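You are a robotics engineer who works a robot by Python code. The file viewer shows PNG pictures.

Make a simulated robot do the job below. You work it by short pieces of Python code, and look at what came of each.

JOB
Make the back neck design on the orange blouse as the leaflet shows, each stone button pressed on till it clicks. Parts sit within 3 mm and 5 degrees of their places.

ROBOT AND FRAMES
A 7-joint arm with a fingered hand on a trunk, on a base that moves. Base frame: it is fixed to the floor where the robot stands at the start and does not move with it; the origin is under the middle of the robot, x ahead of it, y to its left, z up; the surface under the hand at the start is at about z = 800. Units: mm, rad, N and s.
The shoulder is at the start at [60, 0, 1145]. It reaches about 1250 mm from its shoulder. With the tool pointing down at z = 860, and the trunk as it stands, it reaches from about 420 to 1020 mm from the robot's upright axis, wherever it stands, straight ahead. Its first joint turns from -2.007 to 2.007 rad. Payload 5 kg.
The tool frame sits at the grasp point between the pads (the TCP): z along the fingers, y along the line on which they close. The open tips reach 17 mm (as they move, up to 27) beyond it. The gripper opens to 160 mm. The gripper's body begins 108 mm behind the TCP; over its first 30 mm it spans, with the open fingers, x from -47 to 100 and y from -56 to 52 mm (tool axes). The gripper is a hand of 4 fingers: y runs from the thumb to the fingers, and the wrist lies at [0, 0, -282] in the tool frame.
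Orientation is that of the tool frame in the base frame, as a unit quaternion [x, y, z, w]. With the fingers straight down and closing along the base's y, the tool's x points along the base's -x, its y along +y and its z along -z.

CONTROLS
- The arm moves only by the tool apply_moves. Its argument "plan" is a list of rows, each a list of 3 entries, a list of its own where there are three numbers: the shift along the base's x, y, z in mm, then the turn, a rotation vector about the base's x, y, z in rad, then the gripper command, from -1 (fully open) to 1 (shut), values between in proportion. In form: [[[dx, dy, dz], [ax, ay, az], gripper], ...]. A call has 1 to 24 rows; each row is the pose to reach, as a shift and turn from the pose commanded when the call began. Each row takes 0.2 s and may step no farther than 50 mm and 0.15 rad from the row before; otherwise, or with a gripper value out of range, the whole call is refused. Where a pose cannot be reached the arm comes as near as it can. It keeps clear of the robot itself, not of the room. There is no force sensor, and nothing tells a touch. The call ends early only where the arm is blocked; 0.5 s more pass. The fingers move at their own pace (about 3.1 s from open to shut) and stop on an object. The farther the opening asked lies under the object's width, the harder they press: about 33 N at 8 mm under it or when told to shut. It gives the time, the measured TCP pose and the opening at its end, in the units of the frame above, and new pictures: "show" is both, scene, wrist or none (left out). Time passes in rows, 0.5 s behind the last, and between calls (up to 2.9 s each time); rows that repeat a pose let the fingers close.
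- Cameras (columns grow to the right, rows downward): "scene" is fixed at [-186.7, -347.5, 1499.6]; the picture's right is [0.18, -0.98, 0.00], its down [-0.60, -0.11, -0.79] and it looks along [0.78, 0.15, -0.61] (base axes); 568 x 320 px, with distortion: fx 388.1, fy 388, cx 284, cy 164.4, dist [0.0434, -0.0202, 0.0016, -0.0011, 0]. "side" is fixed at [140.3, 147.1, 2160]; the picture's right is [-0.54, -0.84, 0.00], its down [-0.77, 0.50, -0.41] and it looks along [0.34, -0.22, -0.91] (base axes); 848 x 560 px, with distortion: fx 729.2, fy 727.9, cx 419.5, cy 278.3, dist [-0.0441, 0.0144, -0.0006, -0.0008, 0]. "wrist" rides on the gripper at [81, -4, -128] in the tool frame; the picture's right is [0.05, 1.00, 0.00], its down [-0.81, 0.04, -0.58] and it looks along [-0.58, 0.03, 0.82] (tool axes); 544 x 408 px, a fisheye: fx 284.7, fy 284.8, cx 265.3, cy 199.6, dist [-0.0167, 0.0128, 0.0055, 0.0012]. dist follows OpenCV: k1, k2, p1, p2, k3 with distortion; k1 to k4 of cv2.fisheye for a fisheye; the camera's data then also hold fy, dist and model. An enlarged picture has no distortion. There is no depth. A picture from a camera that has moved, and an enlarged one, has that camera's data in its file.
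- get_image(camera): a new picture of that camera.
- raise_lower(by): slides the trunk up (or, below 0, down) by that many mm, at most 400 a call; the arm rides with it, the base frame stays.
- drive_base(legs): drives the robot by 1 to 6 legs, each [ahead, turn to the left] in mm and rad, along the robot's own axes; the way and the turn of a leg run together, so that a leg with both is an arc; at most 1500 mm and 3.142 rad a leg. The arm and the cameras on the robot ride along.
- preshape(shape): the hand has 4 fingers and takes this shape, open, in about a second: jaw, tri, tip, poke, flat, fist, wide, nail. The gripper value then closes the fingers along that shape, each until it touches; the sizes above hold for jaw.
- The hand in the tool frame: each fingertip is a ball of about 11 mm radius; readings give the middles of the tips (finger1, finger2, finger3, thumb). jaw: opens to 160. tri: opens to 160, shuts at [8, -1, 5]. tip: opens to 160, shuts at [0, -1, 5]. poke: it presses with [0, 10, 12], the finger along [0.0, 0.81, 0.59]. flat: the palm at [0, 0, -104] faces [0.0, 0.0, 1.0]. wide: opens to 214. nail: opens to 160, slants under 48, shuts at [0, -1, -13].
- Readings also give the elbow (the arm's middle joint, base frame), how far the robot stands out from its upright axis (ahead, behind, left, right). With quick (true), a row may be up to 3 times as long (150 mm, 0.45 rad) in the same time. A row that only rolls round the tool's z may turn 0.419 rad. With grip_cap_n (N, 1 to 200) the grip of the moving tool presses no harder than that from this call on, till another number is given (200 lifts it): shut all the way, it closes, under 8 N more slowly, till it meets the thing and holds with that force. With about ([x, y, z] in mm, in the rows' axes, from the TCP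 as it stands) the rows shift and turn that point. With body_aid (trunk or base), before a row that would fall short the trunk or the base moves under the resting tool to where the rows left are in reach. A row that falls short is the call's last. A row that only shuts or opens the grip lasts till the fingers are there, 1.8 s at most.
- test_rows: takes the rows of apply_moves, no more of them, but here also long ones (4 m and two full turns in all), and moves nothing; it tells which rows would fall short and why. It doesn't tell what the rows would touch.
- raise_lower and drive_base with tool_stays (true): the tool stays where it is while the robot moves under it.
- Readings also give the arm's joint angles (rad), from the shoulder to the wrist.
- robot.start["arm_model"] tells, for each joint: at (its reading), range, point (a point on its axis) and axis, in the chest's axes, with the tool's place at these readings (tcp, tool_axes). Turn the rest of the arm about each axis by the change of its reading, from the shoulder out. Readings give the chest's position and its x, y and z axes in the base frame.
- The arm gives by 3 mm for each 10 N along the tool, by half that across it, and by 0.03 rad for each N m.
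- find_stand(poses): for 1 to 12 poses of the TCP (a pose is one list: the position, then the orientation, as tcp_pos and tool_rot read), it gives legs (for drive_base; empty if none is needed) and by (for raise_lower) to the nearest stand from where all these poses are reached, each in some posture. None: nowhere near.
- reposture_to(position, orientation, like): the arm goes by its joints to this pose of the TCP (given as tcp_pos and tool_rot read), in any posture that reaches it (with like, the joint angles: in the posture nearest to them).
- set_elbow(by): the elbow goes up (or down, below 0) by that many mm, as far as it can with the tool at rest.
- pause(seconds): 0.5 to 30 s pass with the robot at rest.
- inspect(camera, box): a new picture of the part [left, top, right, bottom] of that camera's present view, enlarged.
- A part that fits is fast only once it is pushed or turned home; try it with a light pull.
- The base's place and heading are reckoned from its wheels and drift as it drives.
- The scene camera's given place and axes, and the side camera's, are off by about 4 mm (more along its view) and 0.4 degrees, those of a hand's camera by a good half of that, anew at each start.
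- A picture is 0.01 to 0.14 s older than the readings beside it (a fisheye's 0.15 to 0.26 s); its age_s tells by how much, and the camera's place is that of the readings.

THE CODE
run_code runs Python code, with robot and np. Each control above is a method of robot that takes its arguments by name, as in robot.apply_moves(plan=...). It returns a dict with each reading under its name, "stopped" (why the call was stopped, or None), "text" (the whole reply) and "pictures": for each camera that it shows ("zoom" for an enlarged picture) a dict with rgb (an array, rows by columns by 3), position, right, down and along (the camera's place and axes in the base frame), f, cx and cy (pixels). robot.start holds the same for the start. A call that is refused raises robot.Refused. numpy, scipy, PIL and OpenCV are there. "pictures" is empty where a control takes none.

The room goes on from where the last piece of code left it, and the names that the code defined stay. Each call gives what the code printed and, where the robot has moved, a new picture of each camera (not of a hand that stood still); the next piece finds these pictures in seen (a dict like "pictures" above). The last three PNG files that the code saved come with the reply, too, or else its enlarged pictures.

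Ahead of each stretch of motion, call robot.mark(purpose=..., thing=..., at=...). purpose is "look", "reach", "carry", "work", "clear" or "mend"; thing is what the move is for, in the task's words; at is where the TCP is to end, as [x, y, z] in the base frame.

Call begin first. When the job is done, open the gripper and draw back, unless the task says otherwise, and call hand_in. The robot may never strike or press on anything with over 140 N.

Request:
begin()

```text
The code runs in /workdir/runs/start0.
time_s: 0.0
tcp_pos: [424.9, -517.3, 1075.6]
tool_rot: [0.0, 1.0, 0.0, 0.0]
grip_width: 159.8
shape: jaw
fingertips: [[29.8, 90.3, 7.0], [-0.3, 90.3, 6.5], [-29.6, 89.7, 7.0], [-0.1, -91.8, 5.0]]
joint angles: [1.337, 0.436, 0.487, 1.792, -0.241, 0.972, -2.323]
elbow: [134.8, -235.5, 1582.2]
trunk travel left (down, up): [-500.0, 490.0]
robot x, y, heading: [1.5, 2.3, 0.003]
stands out: [492.0, 310.0, 350.0, 626.0]
chest position: [0.9, -1.1, 1144.9]
chest axes: [[1.0, 0.0, 0.0], [0.0, 1.0, 0.0001], [0.0, -0.0001, 1.0]]
at 0 s; pictures: scene, wrist, side
```

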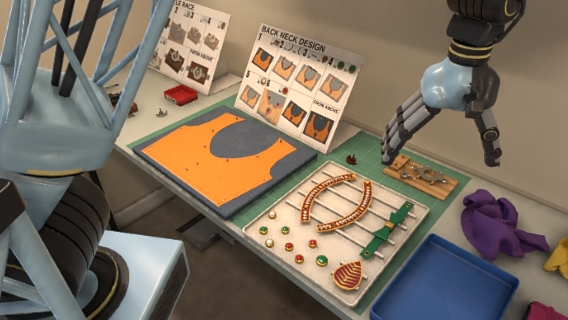

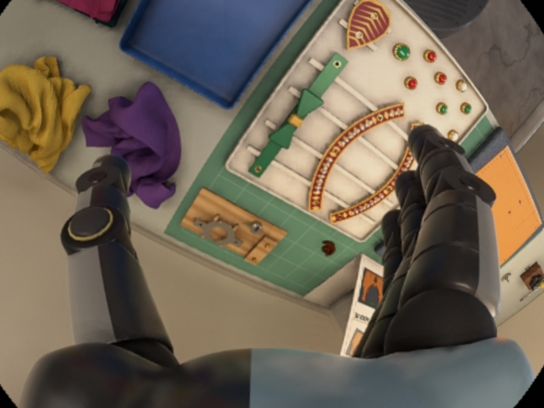

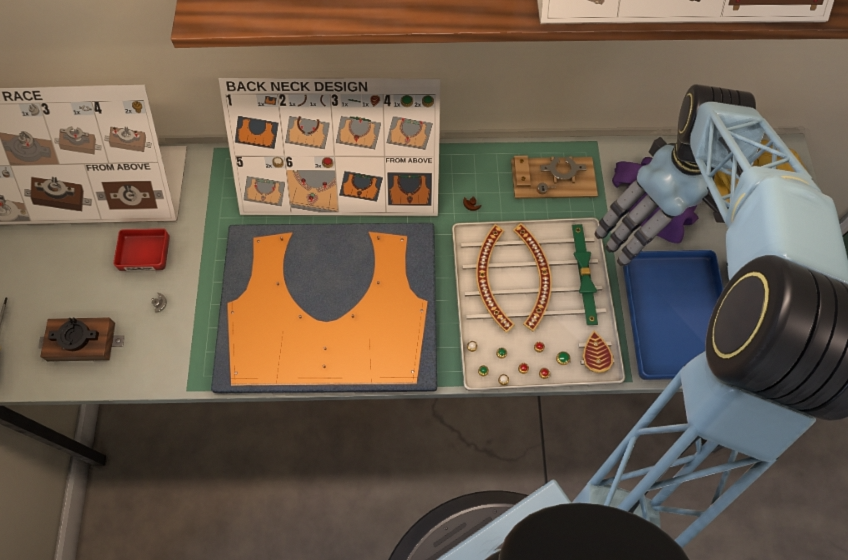

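```python
from PIL import Image
def save(p,name):
    Image.fromarray(p['rgb']).save(name)
r=robot.inspect(camera='side',box=[215,70,445,222]); save(r['pictures']['zoom'],'a.png'); print(r['text'])
r=robot.inspect(camera='side',box=[205,215,445,400]); save(r['pictures']['zoom'],'b.png')
r=robot.inspect(camera='side',box=[440,210,640,400]); save(r['pictures']['zoom'],'c.png')
print({k:v for k,v in r['pictures']['zoom'].items() if k!='rgb'}, r['pictures']['zoom']['rgb'].shape)
print(robot.start.keys()); print(robot.start['arm_model'])
for c,p in robot.start['pictures'].items(): print(c,{k:v for k,v in p.items() if k!='rgb'})
```

```text
3.67 times; it has an f, cx and cy of its own
{'position': array([ 140.3,  147.1, 2160. ]), 'right': array([-0.5429, -0.8398,  0.    ]), 'down': array([-0.7658,  0.4951, -0.4104]), 'along': array([ 0.3447, -0.2228, -0.9119]), 'f': 2153.7, 'cx': 66.0, 'cy': 202.8, 'age_s': 0.08} (565, 848, 3)
dict_keys(['stopped', 'text', 'time_s', 'tcp_pos', 'tool_rot', 'grip_width', 'shape', 'fingertips', 'joint angles', 'elbow', 'trunk travel left (down, up)', 'robot x, y, heading', 'stands out', 'chest position', 'chest axes', 'pictures', 'arm_model'])
{'at': [1.33692, 0.43633, 0.48642, 1.79228, -0.24086, 0.97162, -2.32251], 'range': [[-1.95477, 1.95477], [-0.31416, 2.70526], [-2.56563, 2.56563], [0.03491, 2.56563], [-2.86234, 2.86234], [-2.00713, 2.00713], [-3.00197, 3.00197]], 'point': [[60.0, 0.2, -99.9], [60.0, 0.2, 0.1], [74.6, -61.4, 135.8], [136.5, -234.0, 436.4], [235.7, -340.9, 388.0], [424.7, -517.7, 211.4], [424.8, -517.7, 141.4]], 'axis': [[0.0, -0.0001, -1.0], [0.9728, 0.2318, 0.0], [0.0979, -0.411, 0.9064], [0.7617, 0.6171, 0.1975], [0.6033, -0.5644, -0.5635], [0.6834, 0.7301, 0.0005], [0.0008, -0.0001, -1.0]], 'slides': [False, False, False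, False, False, False, False], 'tcp': [424.9, -517.8, -70.3], 'tool_axes': [[-1.0, 0.0006, -0.0008], [0.0006, 1.0, -0.0001], [0.0008, -0.0001, -1.0]]}
scene {'position': array([-186.7, -347.5, 1499.6]), 'right': array([ 0.1845, -0.9828,  0.    ]), 'down': array([-0.6029, -0.1132, -0.7897]), 'along': array([ 0.7762,  0.1457, -0.6135]), 'f': 388.1, 'cx': 284.0, 'cy': 164.4, 'fy': 388.0, 'dist': array([ 0.0434, -0.0202,  0.0016, -0.0011,  0.    ]), 'model': 'radial', 'age_s': 0.073}
wrist {'position': array([ 343.6, -522.8, 1201.5]), 'right': array([-5.140e-02,  9.987e-01, -6.000e-04]), 'down': array([0.8149, 0.0423, 0.5781]), 'along': array([ 0.5774,  0.0293, -0.816 ]), 'f': 284.7, 'cx': 265.3, 'cy': 199.6, 'fy': 284.8, 'dist': array([-0.0167,  0.0128,  0.0055,  0.0012]), 'model': 'fisheye', 'age_s': 0.182}
side {'position': array([ 140.3,  147.1, 2160. ]), 'right': array([-0.5429, -0.8398,  0.    ]), 'down': array([-0.7658,  0.4951, -0.4104]), 'along': array([ 0.3447, -0.2228, -0.9119]), 'f': 729.2, 'cx': 419.5, 'cy': 278.3, 'fy': 727.9, 'dist': array([-0.0441,  0.0144, -0.0006, -0.0008,  0.    ]), 'model': 'radial', 'age_s': 0.08}
at 0 s; pictures: a.png, b.png, c.png
```

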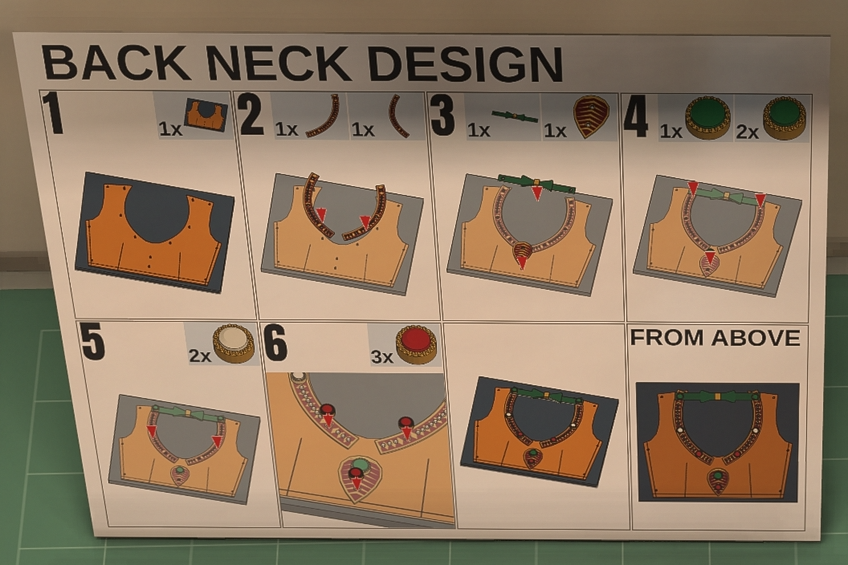

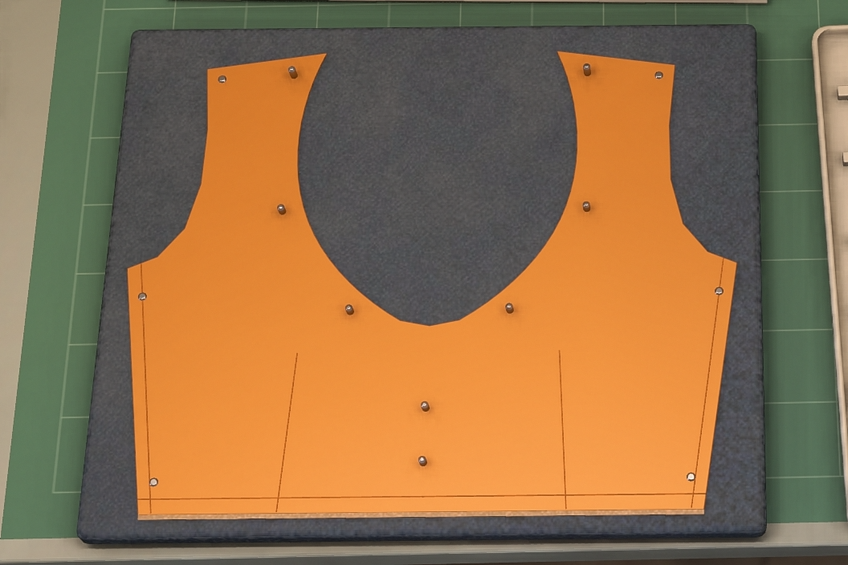

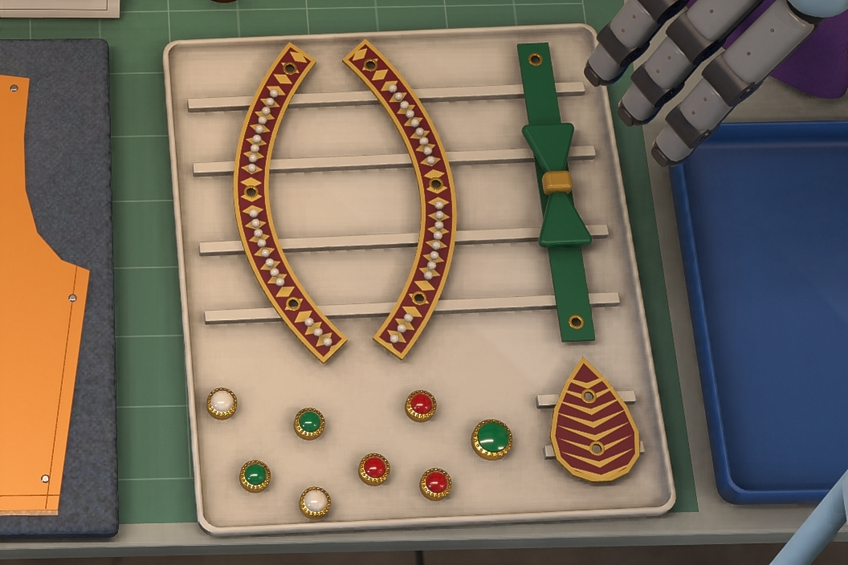

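```python
r=robot.inspect(camera='side',box=[275,90,390,160]); save(r['pictures']['zoom'],'a.png')
r=robot.inspect(camera='side',box=[345,90,445,160]); save(r['pictures']['zoom'],'b.png')
r=robot.inspect(camera='side',box=[335,152,445,220]); save(r['pictures']['zoom'],'c.png')
```

```text
at 0 s; pictures: a.png, b.png, c.png
```

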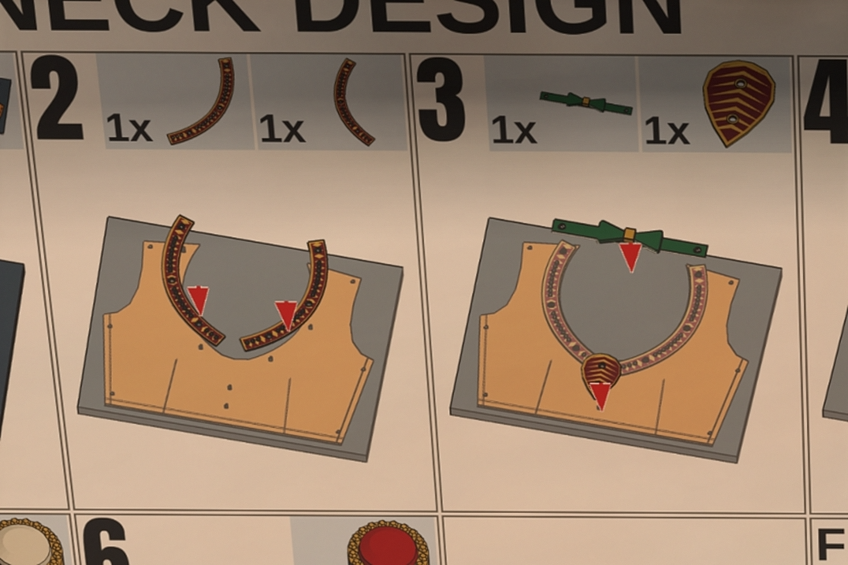

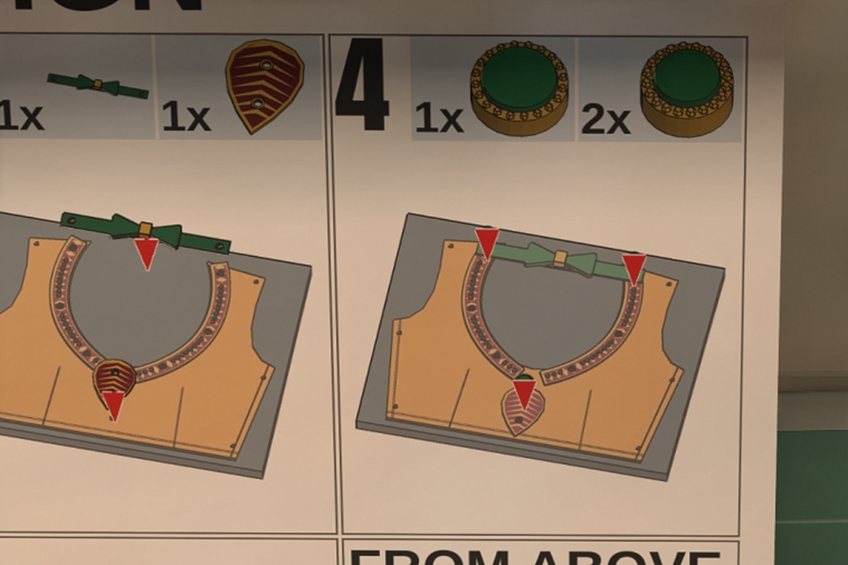

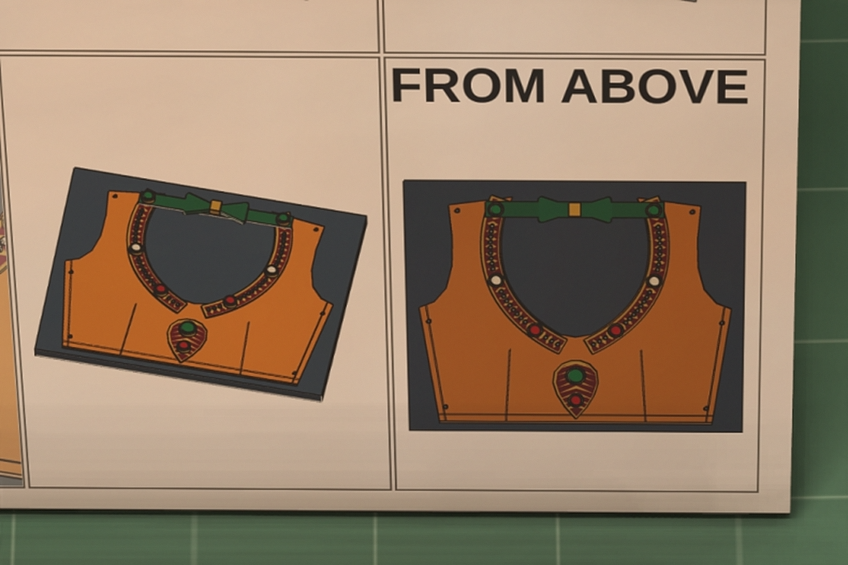

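```python
r=robot.inspect(camera='side',box=[232,152,342,220]); save(r['pictures']['zoom'],'a.png')
r=robot.inspect(camera='scene',box=[225,20,375,160]); save(r['pictures']['zoom'],'b.png')
r=robot.inspect(camera='side',box=[380,165,440,212]); save(r['pictures']['zoom'],'c.png')
```

```text
at 0 s; pictures: a.png, b.png, c.png
```

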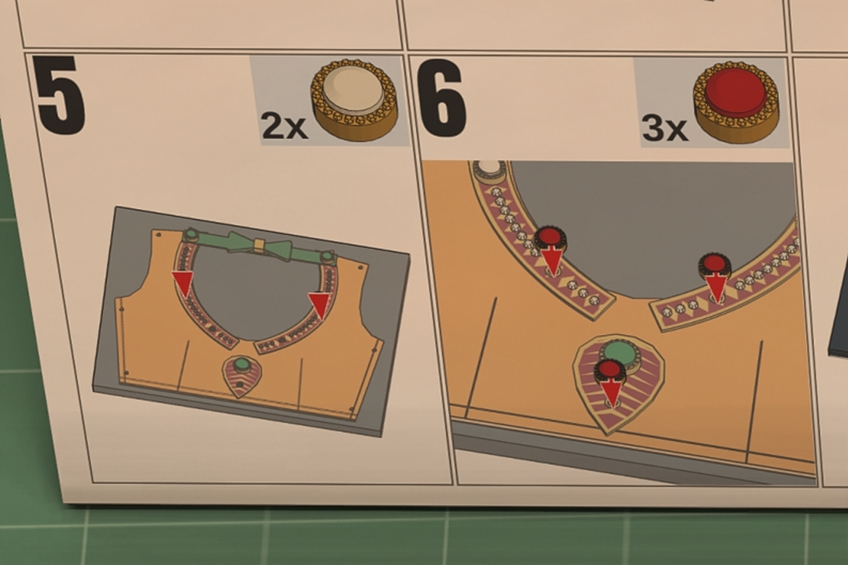

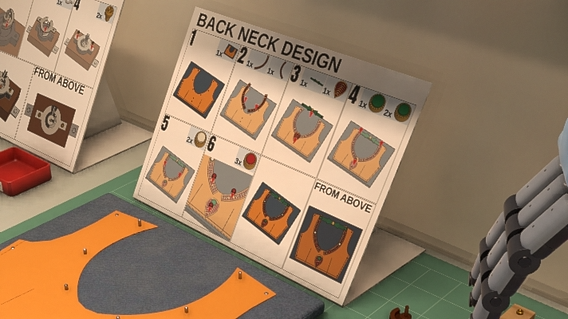

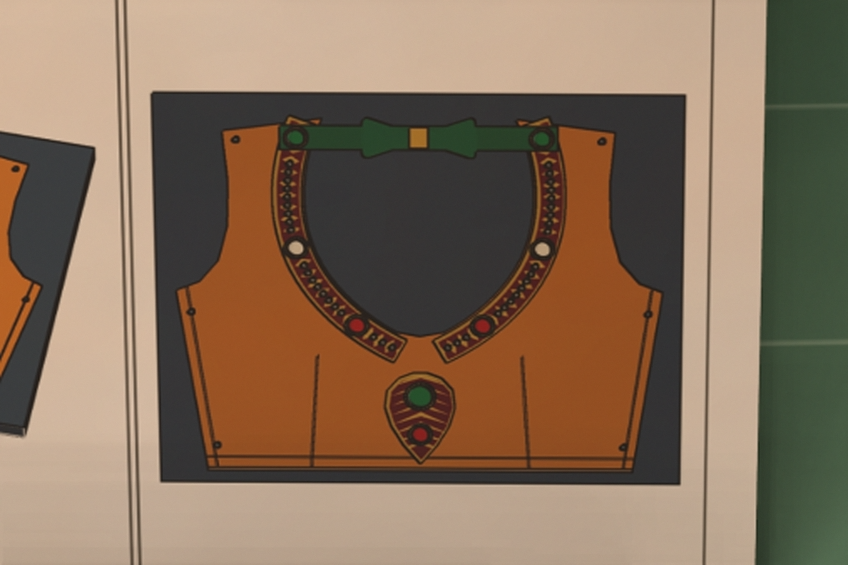

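```python
import cv2, pickle
Z={}
def zoom(cam,box,name=None,show=None):
    r=robot.inspect(camera=cam,box=[int(b) for b in box]); p=r['pictures']['zoom']
    if name: Z[name]=p
    if show: save(p,show)
    return p
def zc(cam,u,v,name=None,show=None,k=6):
    W,H={'side':(848,560),'scene':(568,320),'wrist':(544,408)}[cam]
    w,h=W/k,H/k
    l=min(max(u-w/2,0),W-w); t=min(max(v-h/2,0),H-h)
    return zoom(cam,[round(l),round(t),round(l+w),round(t+h)],name,show)
zc('side',515,278,'s_bands','a.png',k=4.8)
zc('side',535,355,'s_btn','b.png',k=5.5)
zc('scene',310,255,'c_btn','c.png',k=4)
for k,p in Z.items(): print(k,{a:b for a,b in p.items() if a in('f','cx','cy')},p['rgb'].shape)
```

```text
s_bands {'f': 3499.9, 'cx': -36.2, 'cy': 284.0} (565, 848, 3)
s_btn {'f': 3989.4, 'cx': -210.7, 'cy': -139.8} (565, 848, 3)
c_btn {'f': 1556.7, 'cx': 179.9, 'cy': -202.0} (319, 568, 3)
at 0 s; pictures: a.png, b.png, c.png
```

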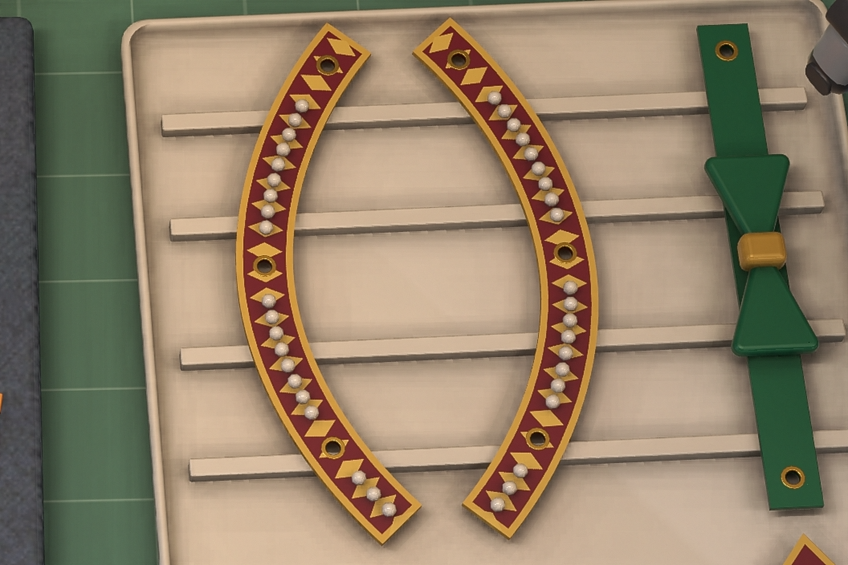

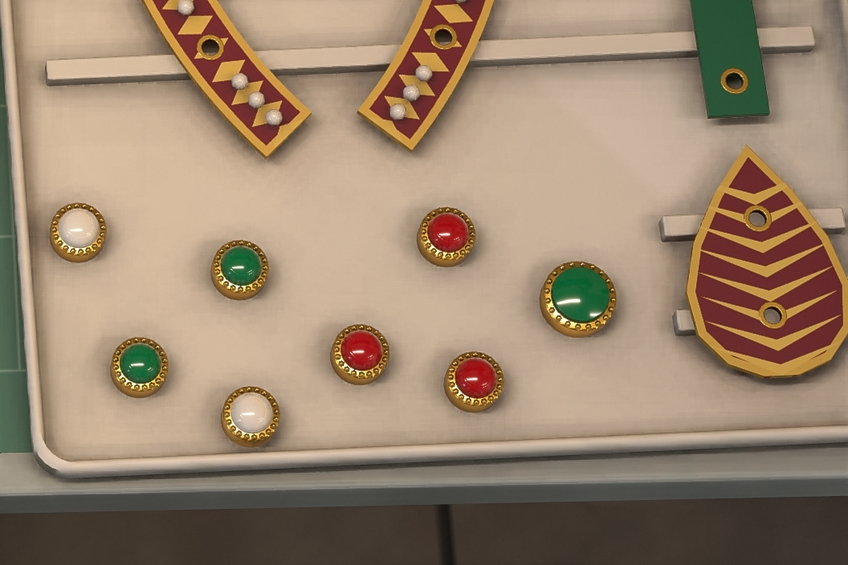

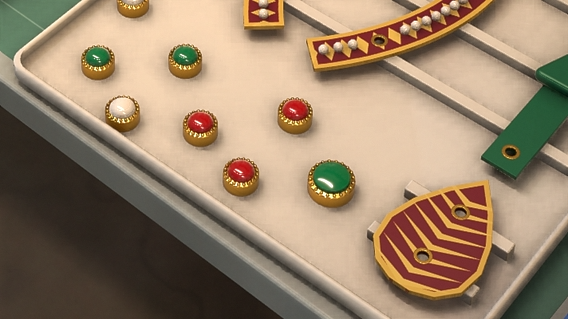

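```python
def up(p,name,k=2):
    im=cv2.resize(p['rgb'],None,fx=k,fy=k,interpolation=cv2.INTER_CUBIC); Image.fromarray(im).save(name)
p=zc('scene',340,202,'c_bands',k=4.5); up(p,'a.png')
p=zc('scene',225,165,'c_blouse',k=4); up(p,'b.png')
p=zc('side',327,303,'s_blouse','c.png',k=3.6)
```

```text
at 0 s; pictures: a.png, b.png, c.png
```

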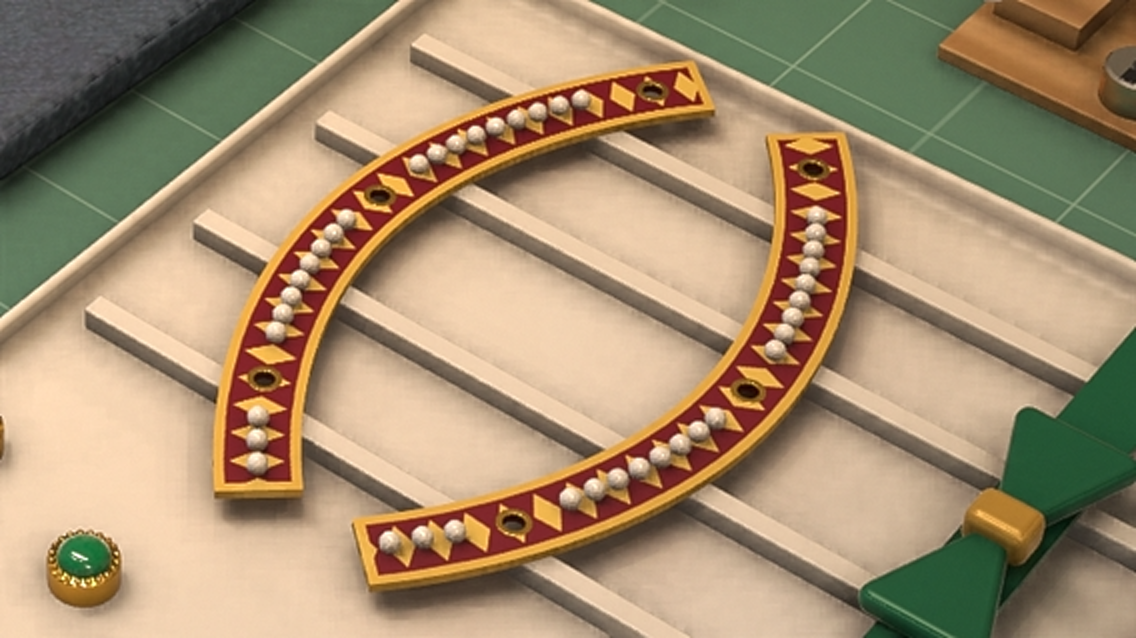

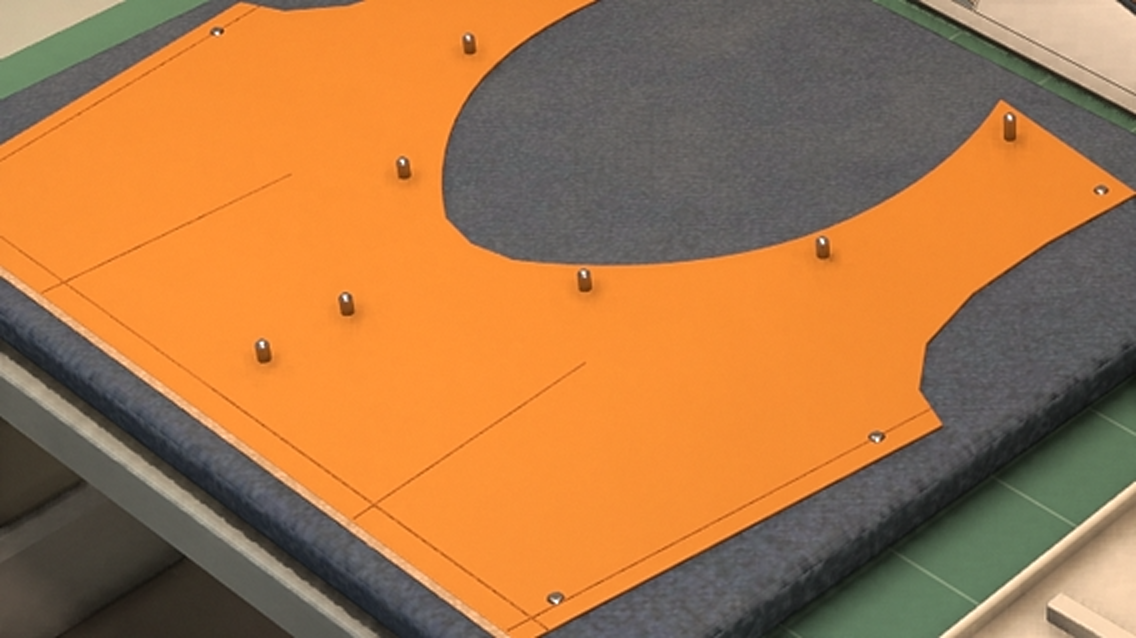

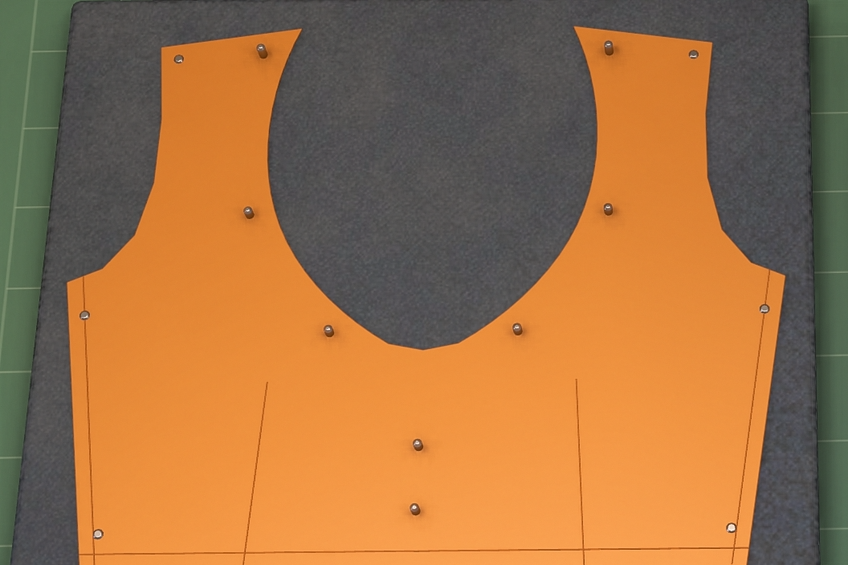

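```python
def ray(p,u,v):
    d=np.array(p['along'])+np.array(p['right'])*(u-p['cx'])/p['f']+np.array(p['down'])*(v-p['cy'])/p['f']
    return np.array(p['position'],float),d/np.linalg.norm(d)
def tri(*rays):
    A=np.zeros((3,3));b=np.zeros(3)
    for o,d in rays:
        M=np.eye(3)-np.outer(d,d);A+=M;b+=M@o
    x=np.linalg.solve(A,b)
    return x,[round(float(np.linalg.norm(np.cross(x-o,d))),2) for o,d in rays]
def onz(r,z):
    o,d=r; return o+d*(z-o[2])/d[2]
np.set_printoptions(precision=2,suppress=True,linewidth=160)
def h(u,v): return ((u+.5)/2-.5,(v+.5)/2-.5)
pairs={
'L1':(('s_bands',327,65),('c_bands',*h(652,91))),
'L2':(('s_bands',264,266),('c_bands',*h(379,196))),
'L3':(('s_bands',333,448),('c_bands',*h(264,378))),
'R1':(('s_bands',459,60),('c_bands',*h(813,169))),
'R2':(('s_bands',565,253),('c_bands',*h(748,390))),
'R3':(('s_bands',538,438),('c_bands',*h(513,522))),
'rib1':(('s_bands',162,116),('c_bands',*h(426,34))),
'rib4':(('s_bands',189,461),('c_bands',*h(100,297))),
'leaf_t':(('s_btn',758,217),('c_btn',461,212)),
'leaf_b':(('s_btn',773,315),('c_btn',423,256)),
'bow_b':(('s_btn',734,80),('c_btn',511,152)),
'G':(('s_btn',579,292),('c_btn',331,177)),
'r1':(('s_btn',447,231),('c_btn',295,109)),
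'r2':(('s_btn',361,348),('c_btn',200,121)),
'g1':(('s_btn',240,264),('c_btn',185,55)),
'pL2':(('s_blouse',248,210),('c_blouse',*h(469,37))),
'pL3':(('s_blouse',328,328),('c_blouse',*h(403,160))),
'pR1':(('s_blouse',609,44),('c_blouse',*h(1010,117))),
'pR2':(('s_blouse',608,206),('c_blouse',*h(823,240))),
'pR3':(('s_blouse',517,326),('c_blouse',*h(584,272))),
'pC1':(('s_blouse',417,442),('c_blouse',*h(346,296))),
'pC2':(('s_blouse',414,507),('c_blouse',*h(263,343))),
'dartL':(('s_blouse',267,382),('c_blouse',*h(291,174))),
'dartR':(('s_blouse',576.5,379),('c_blouse',*h(585,363))),
'cornR':(('s_blouse',574,26),('c_blouse',*h(1001,100))),
'armR':(('s_blouse',785.5,275),('c_blouse',*h(942,426))),
}
for k,(a,b) in pairs.items():
    print(k,*tri(ray(Z[a[0]],a[1],a[2]),ray(Z[b[0]],b[1],b[2])))
```

```text
L1 [ 649.02 -369.85  822.6 ] [2.45, 2.45]
L2 [ 586.1  -292.82  821.45] [2.51, 2.51]
L3 [ 503.53 -269.87  821.24] [2.83, 2.83]
R1 [ 619.75 -418.92  823.55] [2.62, 2.62]
R2 [ 521.81 -402.64  823.02] [2.95, 2.95]
R3 [ 461.02 -342.98  821.99] [2.73, 2.73]
rib1 [ 669.27 -297.96  818.28] [2.85, 2.85]
rib4 [ 532.31 -218.09  816.77] [2.84, 2.84]
leaf_t [ 345.6  -395.73  821.36] [3.22, 3.22]
leaf_b [ 314.51 -377.71  820.87] [3.33, 3.33]
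bow_b [ 390.88 -420.9   821.6 ] [3.16, 3.16]
G [ 358.3  -326.05  818.55] [2.8, 2.8]
r1 [ 401.69 -300.65  818.94] [3.01, 3.01]
r2 [ 383.51 -249.44  818.62] [2.84, 2.84]
g1 [ 431.69 -232.    817.91] [2.79, 2.79]
pL2 [786.89  64.57 835.22] [1.61, 1.61]
pL3 [701.44  61.33 835.06] [1.74, 1.74]
pR1 [ 764.48 -157.35  839.66] [1.92, 1.92]
pR2 [ 680.55 -104.87  835.55] [2.04, 2.04]
pR3 [646.65 -25.81 835.28] [1.96, 1.96]
pC1 [618.91  52.98 834.3 ] [1.92, 1.92]
pC2 [588.75  72.15 833.7 ] [2.11, 2.11]
dartL [694.97 104.   827.66] [1.63, 1.63]
dartR [605.46 -38.16 828.01] [2.06, 2.06]
cornR [ 790.15 -148.81  829.43] [1.85, 1.85]
armR [ 594.85 -166.77  828.16] [2.07, 2.07]
at 0 s; pictures: none, as the robot has not moved
```

```python
p=zoom('wrist',[290,0,490,150],'w0_a'); up(p,'a.png'); print({k:v for k,v in p.items() if k!='rgb'},p['rgb'].shape)
p=zoom('wrist',[230,90,430,240],'w0_b'); up(p,'b.png'); print({k:v for k,v in p.items() if k!='rgb'})
p=zoom('scene',[370,70,530,180],'c_hand'); up(p,'c.png')
```

```text
{'position': array([ 343.6, -522.8, 1201.5]), 'right': array([-0.05,  1.  , -0.  ]), 'down': array([0.81, 0.04, 0.58]), 'along': array([ 0.58,  0.03, -0.82]), 'f': 448.7, 'cx': -39.7, 'cy': 570.4, 'age_s': 0.182} (544, 544, 3)
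{'position': array([ 343.6, -522.8, 1201.5]), 'right': array([-0.05,  1.  , -0.  ]), 'down': array([0.81, 0.04, 0.58]), 'along': array([ 0.58,  0.03, -0.82]), 'f': 655.5, 'cx': 86.0, 'cy': 370.9, 'age_s': 0.182}
at 0 s; pictures: a.png, b.png, c.png
```

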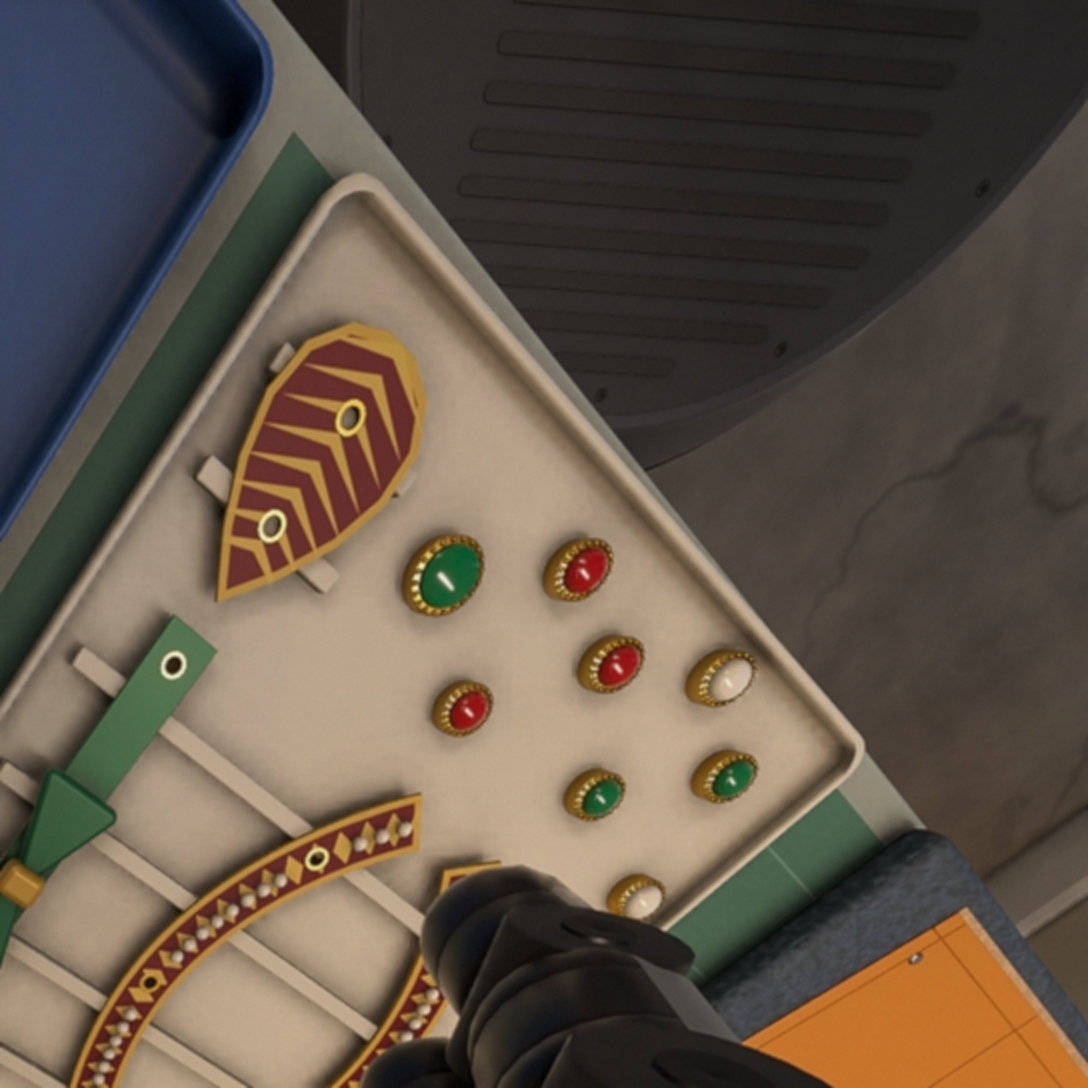

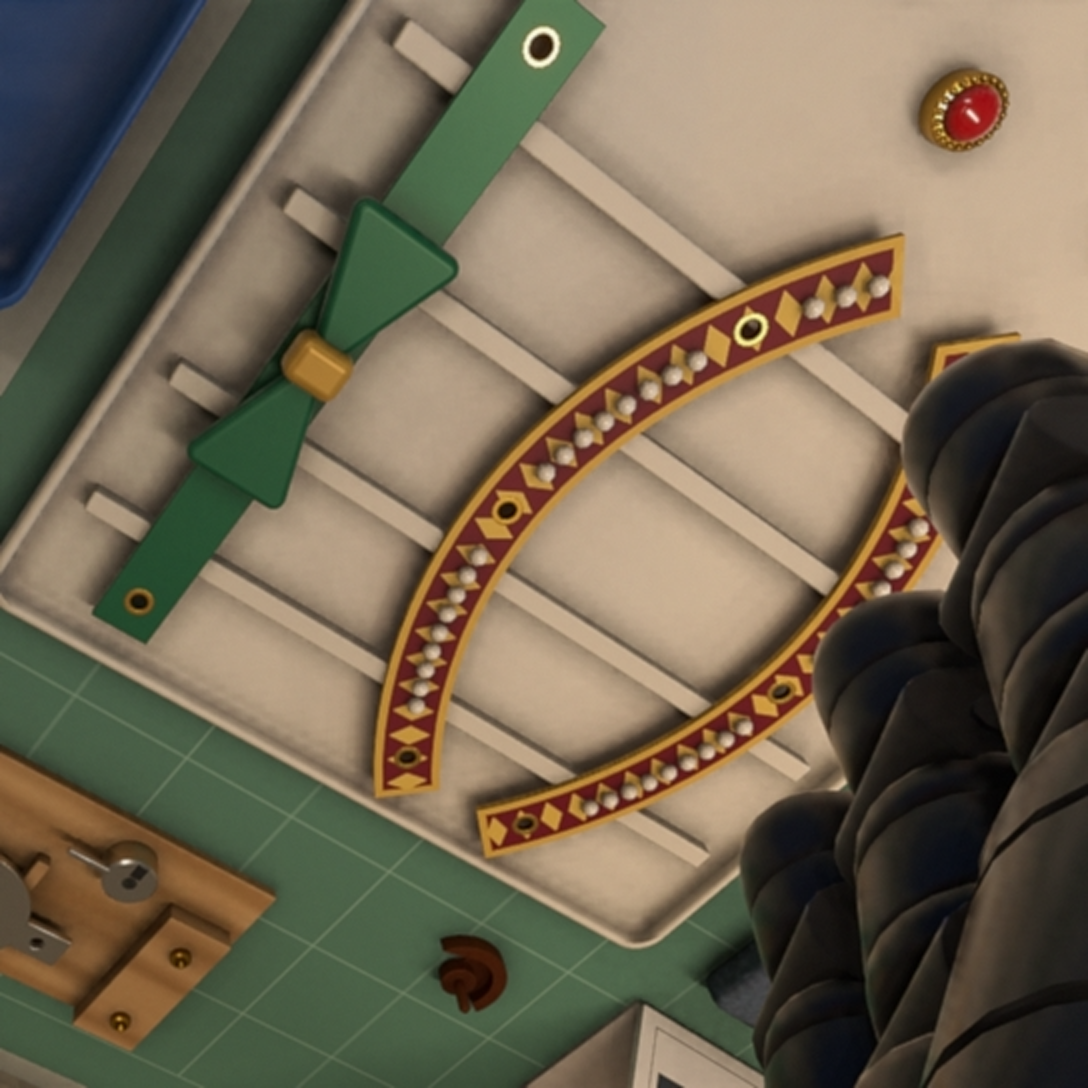

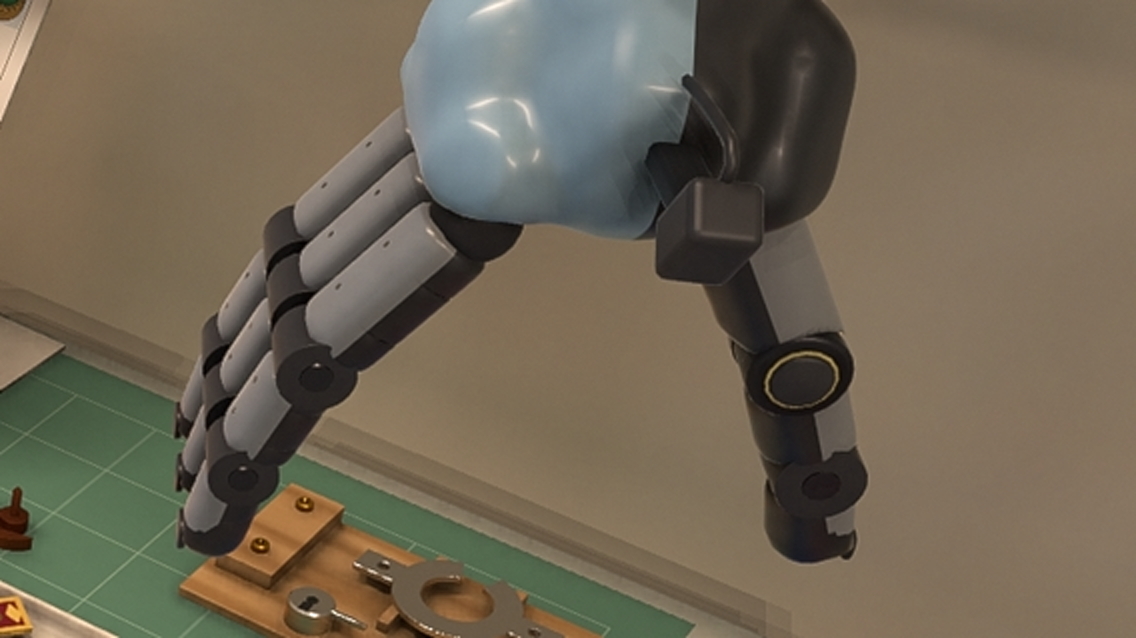

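```python
from scipy.spatial.transform import Rotation as Rot
from scipy.optimize import least_squares
OBS=[]  # (point, picture name, u, v, sigma)
for k,(a,b) in pairs.items():
    OBS.append((k,a[0],a[1],a[2],0.8)); OBS.append((k,b[0],b[1],b[2],0.6))
for k,n,u,v in [('leaf_t','w0_a',272,526),('leaf_b','w0_a',350,417),('bow_b','w0_a',174,664),('R3','w0_a',317,858),('bow_b','w0_b',541,47),('R3','w0_b',750,329),('R2','w0_b',508,510),('R1','w0_b',408,757),('L1','w0_b',525,824),('L2','w0_b',781,691),('bow_t','w0_b',139,601)]:
    OBS.append((k,n,*h(u,v),0.5))
OBS.append(('bow_t','s_bands',727,50,0.8))
def camR(p):
    M=np.c_[p['right'],p['down'],p['along']]; U,_,Vt=np.linalg.svd(M); return U@Vt
def grp(n): return {'s':'side','c':'scene','w':'wrist'}[n[0]]
def BA(OBS,verbose=True):
    pts=sorted({o[0] for o in OBS}); X0=[]
    for k in pts: X0.append(tri(*[ray(Z[o[1]],o[2],o[3]) for o in OBS if o[0]==k])[0])
    G=['side','scene','wrist']
    def res(x):
        P=x[18:].reshape(-1,3); r=[]
        for k,n,u,v,s in OBS:
            p=Z[n]; c=x[6*G.index(grp(n)):][:6]; R=camR(p)
            q=Rot.from_rotvec(c[3:]).inv().apply(R.T@(P[pts.index(k)]-p['position'])-c[:3])
            r+=[(p['f']*q[0]/q[2]+p['cx']-u)/s,(p['f']*q[1]/q[2]+p['cy']-v)/s]
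        for i,g in enumerate(G):
            f=0.55 if g=='wrist' else 1
            r+=list(x[6*i:6*i+3]/(np.array([3,3,5])*f))+list(x[6*i+3:6*i+6]/(0.005*f))
        return np.array(r)
    s=least_squares(res,np.r_[np.zeros(18),np.ravel(X0)],x_scale=np.r_[[1,1,1,.001,.001,.001]*3,np.ones(3*len(pts))])
    return s,pts
s,pts=BA(OBS)
for i in range(3): print(s.x[6*i:6*i+3],np.degrees(s.x[6*i+3:6*i+6]))
for k,P in zip(pts,s.x[18:].reshape(-1,3)): print(k,P)
print(np.sqrt(np.mean(s.fun**2)))
```

```text
[ 0.53 -0.19  1.63] [-0.01  0.13 -0.08]
[-1.6   3.44 -1.08] [-0.17  0.1   0.27]
[-0.18  1.15 -0.76] [ 0.01  0.06 -0.04]
G [ 355.82 -328.31  813.78]
L1 [ 648.71 -373.23  815.23]
L2 [ 584.82 -295.56  815.18]
L3 [ 501.65 -272.27  815.83]
R1 [ 619.51 -422.56  815.85]
R2 [ 520.66 -405.84  816.08]
R3 [ 459.29 -345.77  815.78]
armR [ 593.1  -169.05  822.96]
bow_b [ 388.83 -423.64  815.69]
bow_t [ 560.09 -522.98  816.37]
cornR [ 789.6  -151.47  822.94]
dartL [692.89 101.76 823.54]
dartR [603.33 -40.31 823.7 ]
g1 [ 429.23 -234.1   813.49]
leaf_b [ 312.12 -380.15  815.52]
leaf_t [ 343.33 -398.24  815.87]
pC1 [616.63  50.82 830.46]
pC2 [586.29  69.98 830.21]
pL2 [785.47  62.27 830.16]
pL3 [699.55  59.1  830.62]
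pR1 [ 763.83 -159.98  833.31]
pR2 [ 679.11 -107.21  830.18]
pR3 [644.73 -28.   830.72]
r1 [ 399.33 -302.89  814.06]
r2 [ 380.87 -251.48  814.47]
rib1 [ 668.57 -300.91  811.37]
rib4 [ 530.35 -220.39  811.62]
0.3573432576589092
at 0 s; pictures: none, as the robot has not moved
```

```python
CAL={g:s.x[6*i:6*i+6].copy() for i,g in enumerate(['side','scene','wrist'])}
PT=dict(zip(pts,s.x[18:].reshape(-1,3)))
def cam(n):
    p=Z[n]
    if 'fix' in p: return p['fix']
    c=CAL[grp(n)]; R=camR(p)
    return np.array(p['position'])+R@c[:3], R@Rot.from_rotvec(c[3:]).as_matrix()
def proj(n,P):
    o,R=cam(n); p=Z[n]; q=(np.asarray(P,float)-o)@R
    return np.stack([p['f']*q[...,0]/q[...,2]+p['cx'],p['f']*q[...,1]/q[...,2]+p['cy']],-1)
def cray(n,u,v):
    o,R=cam(n); p=Z[n]; d=R@np.array([(u-p['cx'])/p['f'],(v-p['cy'])/p['f'],1]); return o,d/np.linalg.norm(d)
ang=np.radians(-32.5); A=np.array([np.cos(ang),np.sin(ang),0]); Rt=np.array([np.sin(ang),-np.cos(ang),0]); UZ=np.array([0,0,1.])
def ortho(n,C,w,hh,sc=5,ax=None):
    e1,e2=(Rt,-A) if ax is None else ax
    uu,vv=np.meshgrid((np.arange(int(w*sc))-(int(w*sc)-1)/2)/sc,(np.arange(int(hh*sc))-(int(hh*sc)-1)/2)/sc)
    P=np.array(C)+uu[...,None]*e1+vv[...,None]*e2
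    m=proj(n,P).astype(np.float32)
    return cv2.remap(Z[n]['rgb'],m[...,0],m[...,1],cv2.INTER_CUBIC),P
C=np.array([545,-350,815.8])
im,P=ortho('s_bands',C,200,260,4); Image.fromarray(im).save('a.png')
hsv=cv2.cvtColor(im,cv2.COLOR_RGB2HSV)
m=((hsv[...,1]>115)&((hsv[...,0]<30)|(hsv[...,0]>160))).astype(np.uint8)
m=cv2.morphologyEx(m,cv2.MORPH_CLOSE,np.ones((5,5),np.uint8))
cs,_=cv2.findContours(m,cv2.RETR_EXTERNAL,cv2.CHAIN_APPROX_NONE)
BAND={}
for c in sorted(cs,key=cv2.contourArea)[-2:]:
    mm=np.zeros_like(m); cv2.drawContours(mm,[c],-1,1,-1)
    Q=P[mm>0]; com=Q.mean(0); nm='L' if (com-C)@Rt<0 else 'R'
    # circle fit
    xy=Q[:,:2]; sol=np.linalg.lstsq(np.c_[2*xy,np.ones(len(xy))],(xy**2).sum(1),rcond=None)[0]
    f=least_squares(lambda x:np.linalg.norm(xy[::7]-x[:2],axis=1)-x[2],np.r_[com[:2]+(Rt[:2]*150 if nm=='L' else -Rt[:2]*150),160]).x
    d=com[:2]-f[:2]; d/=np.linalg.norm(d)
    t=np.array([-d[1],d[0]]); sel=np.abs((xy-com[:2])@t)<3; rr=(xy[sel]-com[:2])@d
    mid=com[:2]+d*(rr.min()+rr.max())/2
    BAND[nm]=dict(com=com,mid=mid,d=d,Q=Q)
    print(nm,'com',com,'circle',f,'mid',mid,'width',np.ptp(rr),'radial angle',np.degrees(np.arctan2(d[1],d[0])),'len',np.ptp(xy@t))
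for a,b in [('L1','L2'),('L2','L3'),('L1','L3'),('R1','R2'),('R2','R3'),('R1','R3'),('pR1','pR2'),('pR2','pR3'),('pR1','pR3'),('pL2','pL3'),('bow_t','bow_b'),('leaf_t','leaf_b'),('pC1','pC2')]:
    d=(PT[a]-PT[b])[:2]; print(a,b,round(np.linalg.norm(d),2),round(np.degrees(np.arctan2(d[1],d[0])),2))
```

```text
L com [ 571.26 -306.25  815.8 ] circle [ 500.16 -429.55  158.38] mid [ 579.35 -292.21] width 24.924589481906516 radial angle 60.03123733531486 len 241.99992722542834
R com [ 524.41 -389.04  815.8 ] circle [ 594.97 -266.03  157.94] mid [ 516.32 -403.14] width 25.077501706293493 radial angle -119.83903450709893 len 241.93037584103183
L1 L2 100.57 -50.56
L2 L3 86.37 -15.64
L1 L3 178.38 -34.47
R1 R2 100.25 -9.6
R2 R3 85.88 -44.39
R1 R3 177.67 -25.61
pR1 pR2 99.81 -31.92
pR2 pR3 86.35 -66.54
pR1 pR3 177.77 -47.94
pL2 pL3 85.97 2.12
bow_t bow_b 197.99 -30.12
leaf_t leaf_b 36.07 -30.1
pC1 pC2 35.88 -32.29
at 0 s; pictures: a.png
```

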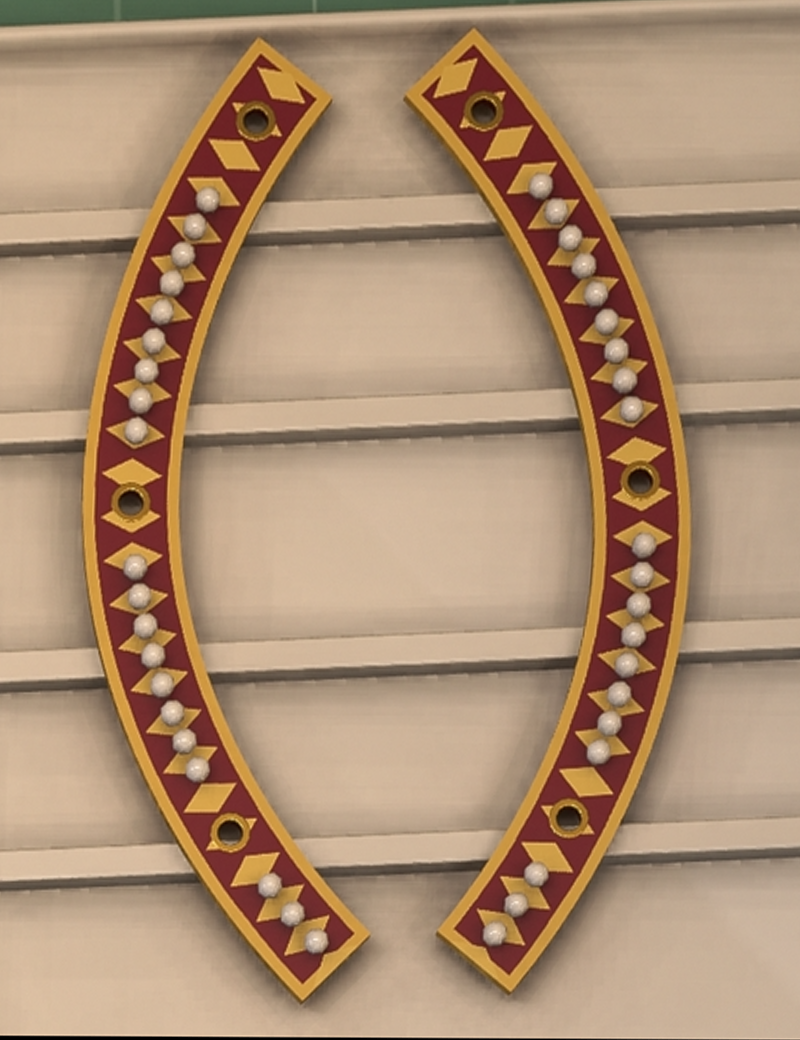

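```python
R0=Rot.from_quat([0,1,0,0])
def Ryaw(deg): return Rot.from_euler('z',deg,degrees=True)*R0
CMD={'p':np.array([424.9,-517.3,1075.6]),'yaw':0.0,'g':-1.0,'tilt':np.zeros(3)}
def gw(w): return float(np.clip(1-w/80.,-1,1))
LOG=[]
def fullR(yaw,tilt): return Rot.from_rotvec(tilt)*Ryaw(yaw)
def rows_of(poses):
    Rc=fullR(CMD['yaw'],CMD['tilt']); rows=[]
    for q in poses:
        p,y,g=q[:3]; t=q[3] if len(q)>3 else CMD['tilt']
        rows.append([[float(a) for a in np.array(p)-CMD['p']],[float(a) for a in (fullR(y,t)*Rc.inv()).as_rotvec()],float(g)])
    return rows
def send(poses,**kw):
    global last
    for i in range(0,len(poses),24):
        ch=poses[i:i+24]
        r=robot.apply_moves(plan=rows_of(ch),**kw); last=r
        q=ch[-1]; CMD.update(p=np.array(q[0],float),yaw=q[1],g=q[2],tilt=np.array(q[3]) if len(q)>3 else CMD['tilt'])
        LOG.append((dict(CMD),r['tcp_pos'],r['tool_rot']))
        if r['stopped']:
            print('STOPPED',r['text']); raise RuntimeError('stopped')
    rep(r); return r
def rep(r):
    e=(Rot.from_quat(r['tool_rot'])*fullR(CMD['yaw'],CMD['tilt']).inv()).as_rotvec()
    print('t',r['time_s'],'tcp',r['tcp_pos'],'err',np.array(r['tcp_pos'])-CMD['p'],'rot err deg',np.degrees(e),'w',r['grip_width'])
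    print('  tips',r['fingertips'],'q',r['joint angles'],'elbow',r['elbow'])
def path(way,yaw=None,g=None,step=40,blend=25,yspan=(0,1),gspan=(0,0.6),tilt=None,nmin=2):
    # flowing path through corner points, eased at both ends
    W=[CMD['p']]+[np.array(w,float) for w in way]; D=[W[0]]
    for i in range(1,len(W)-1):
        a,b,c=W[i-1],W[i],W[i+1]; la,lc=np.linalg.norm(b-a),np.linalg.norm(c-b)
        p0=b+(a-b)/la*min(blend,la*(0.9 if i==1 else .5)); p2=b+(c-b)/lc*min(blend,lc*(0.9 if i==len(W)-2 else .5))
        for t in np.linspace(0,1,12): D.append((1-t)**2*p0+2*t*(1-t)*b+t*t*p2)
    D.append(W[-1]); D=np.array(D); S=np.r_[0,np.cumsum(np.linalg.norm(np.diff(D,axis=0),axis=1))]+np.arange(len(D))*1e-9; L=S[-1]
    yaw=CMD['yaw'] if yaw is None else yaw; g=CMD['g'] if g is None else g; tilt=CMD['tilt'] if tilt is None else np.array(tilt)
    for n in range(nmin,200):
        v=np.minimum(np.minimum(np.arange(1,n+1),np.arange(n,0,-1))/3.,1); f=np.cumsum(v)/v.sum()
        P=np.c_[[np.interp(f*L,S,D[:,k]) for k in range(3)]].T
        fy=np.clip((f-yspan[0])/(yspan[1]-yspan[0]),0,1)
        Y=CMD['yaw']+(yaw-CMD['yaw'])*fy
        if np.max(np.linalg.norm(np.diff(np.r_[[W[0]],P],axis=0),axis=1))<=step and np.max(np.abs(np.diff(np.r_[CMD['yaw'],Y])))<=8.2: break
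    fg=np.clip((f-gspan[0])/(gspan[1]-gspan[0]),0,1)
    return [(P[i],Y[i],CMD['g']+(g-CMD['g'])*fg[i],CMD['tilt']+(tilt-CMD['tilt'])*fy[i]) for i in range(n)]
tgt=np.r_[BAND['R']['mid'],880]
robot.mark(purpose='reach',thing='right neck band',at=[float(tgt[0]),float(tgt[1]),805.])
r=robot.preshape(shape='nail'); print(r['text'])
r=send(path([tgt+[0,0,50],tgt],yaw=-30,g=gw(35),step=30,gspan=(0,.5)))
print(r['text'])
```

```text
time_s: 0.9
tcp_pos: [424.9, -517.3, 1075.6]
tool_rot: [0.0, 1.0, 0.0, 0.0]
grip_width: 159.8
shape: nail
fingertips: [[30.7, 124.1, -14.9], [-0.3, 90.3, 6.5], [-30.5, 124.0, -13.3], [0.2, -93.0, 3.7]]
joint angles: [1.337, 0.436, 0.487, 1.792, -0.241, 0.972, -2.323]
elbow: [134.8, -235.5, 1582.2]
trunk travel left (down, up): [-500.0, 490.0]
robot x, y, heading: [1.5, 2.3, 0.003]
stands out: [492.0, 310.0, 350.0, 627.0]
chest position: [0.9, -1.1, 1144.9]
chest axes: [[1.0, 0.0, 0.0], [0.0, 1.0, 0.0001], [0.0, -0.0001, 1.0]]
t 3.6 tcp [515.7, -403.5, 880.1] err [-0.62 -0.36  0.1 ] rot err deg [-0.22  0.06 -0.02] w 45.8
  tips [[29.7, 121.4, -12.6], [0.2, 29.4, -10.4], [-29.5, 120.1, -12.0], [-0.1, -35.1, -13.1]] q [0.937, 0.634, 0.269, 1.96, -0.295, 0.585, -1.517] elbow [264.8, -256.3, 1523.5]
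time_s: 3.6
tcp_pos: [515.7, -403.5, 880.1]
tool_rot: [0.259, 0.966, -0.002, 0.0]
grip_width: 45.8
shape: nail
fingertips: [[29.7, 121.4, -12.6], [0.2, 29.4, -10.4], [-29.5, 120.1, -12.0], [-0.1, -35.1, -13.1]]
joint angles: [0.937, 0.634, 0.269, 1.96, -0.295, 0.585, -1.517]
elbow: [264.8, -256.3, 1523.5]
joints allow a turn about the tool's z of: [5.76, -2.094]
trunk travel left (down, up): [-500.0, 490.0]
robot x, y, heading: [1.5, 2.3, 0.003]
stands out: [619.0, 310.0, 350.0, 495.0]
chest position: [0.8, -1.0, 1145.0]
chest axes: [[1.0, 0.0001, 0.0001], [-0.0001, 1.0, 0.0001], [-0.0001, -0.0001, 1.0]]
at 4 s; pictures: scene, wrist, side
```

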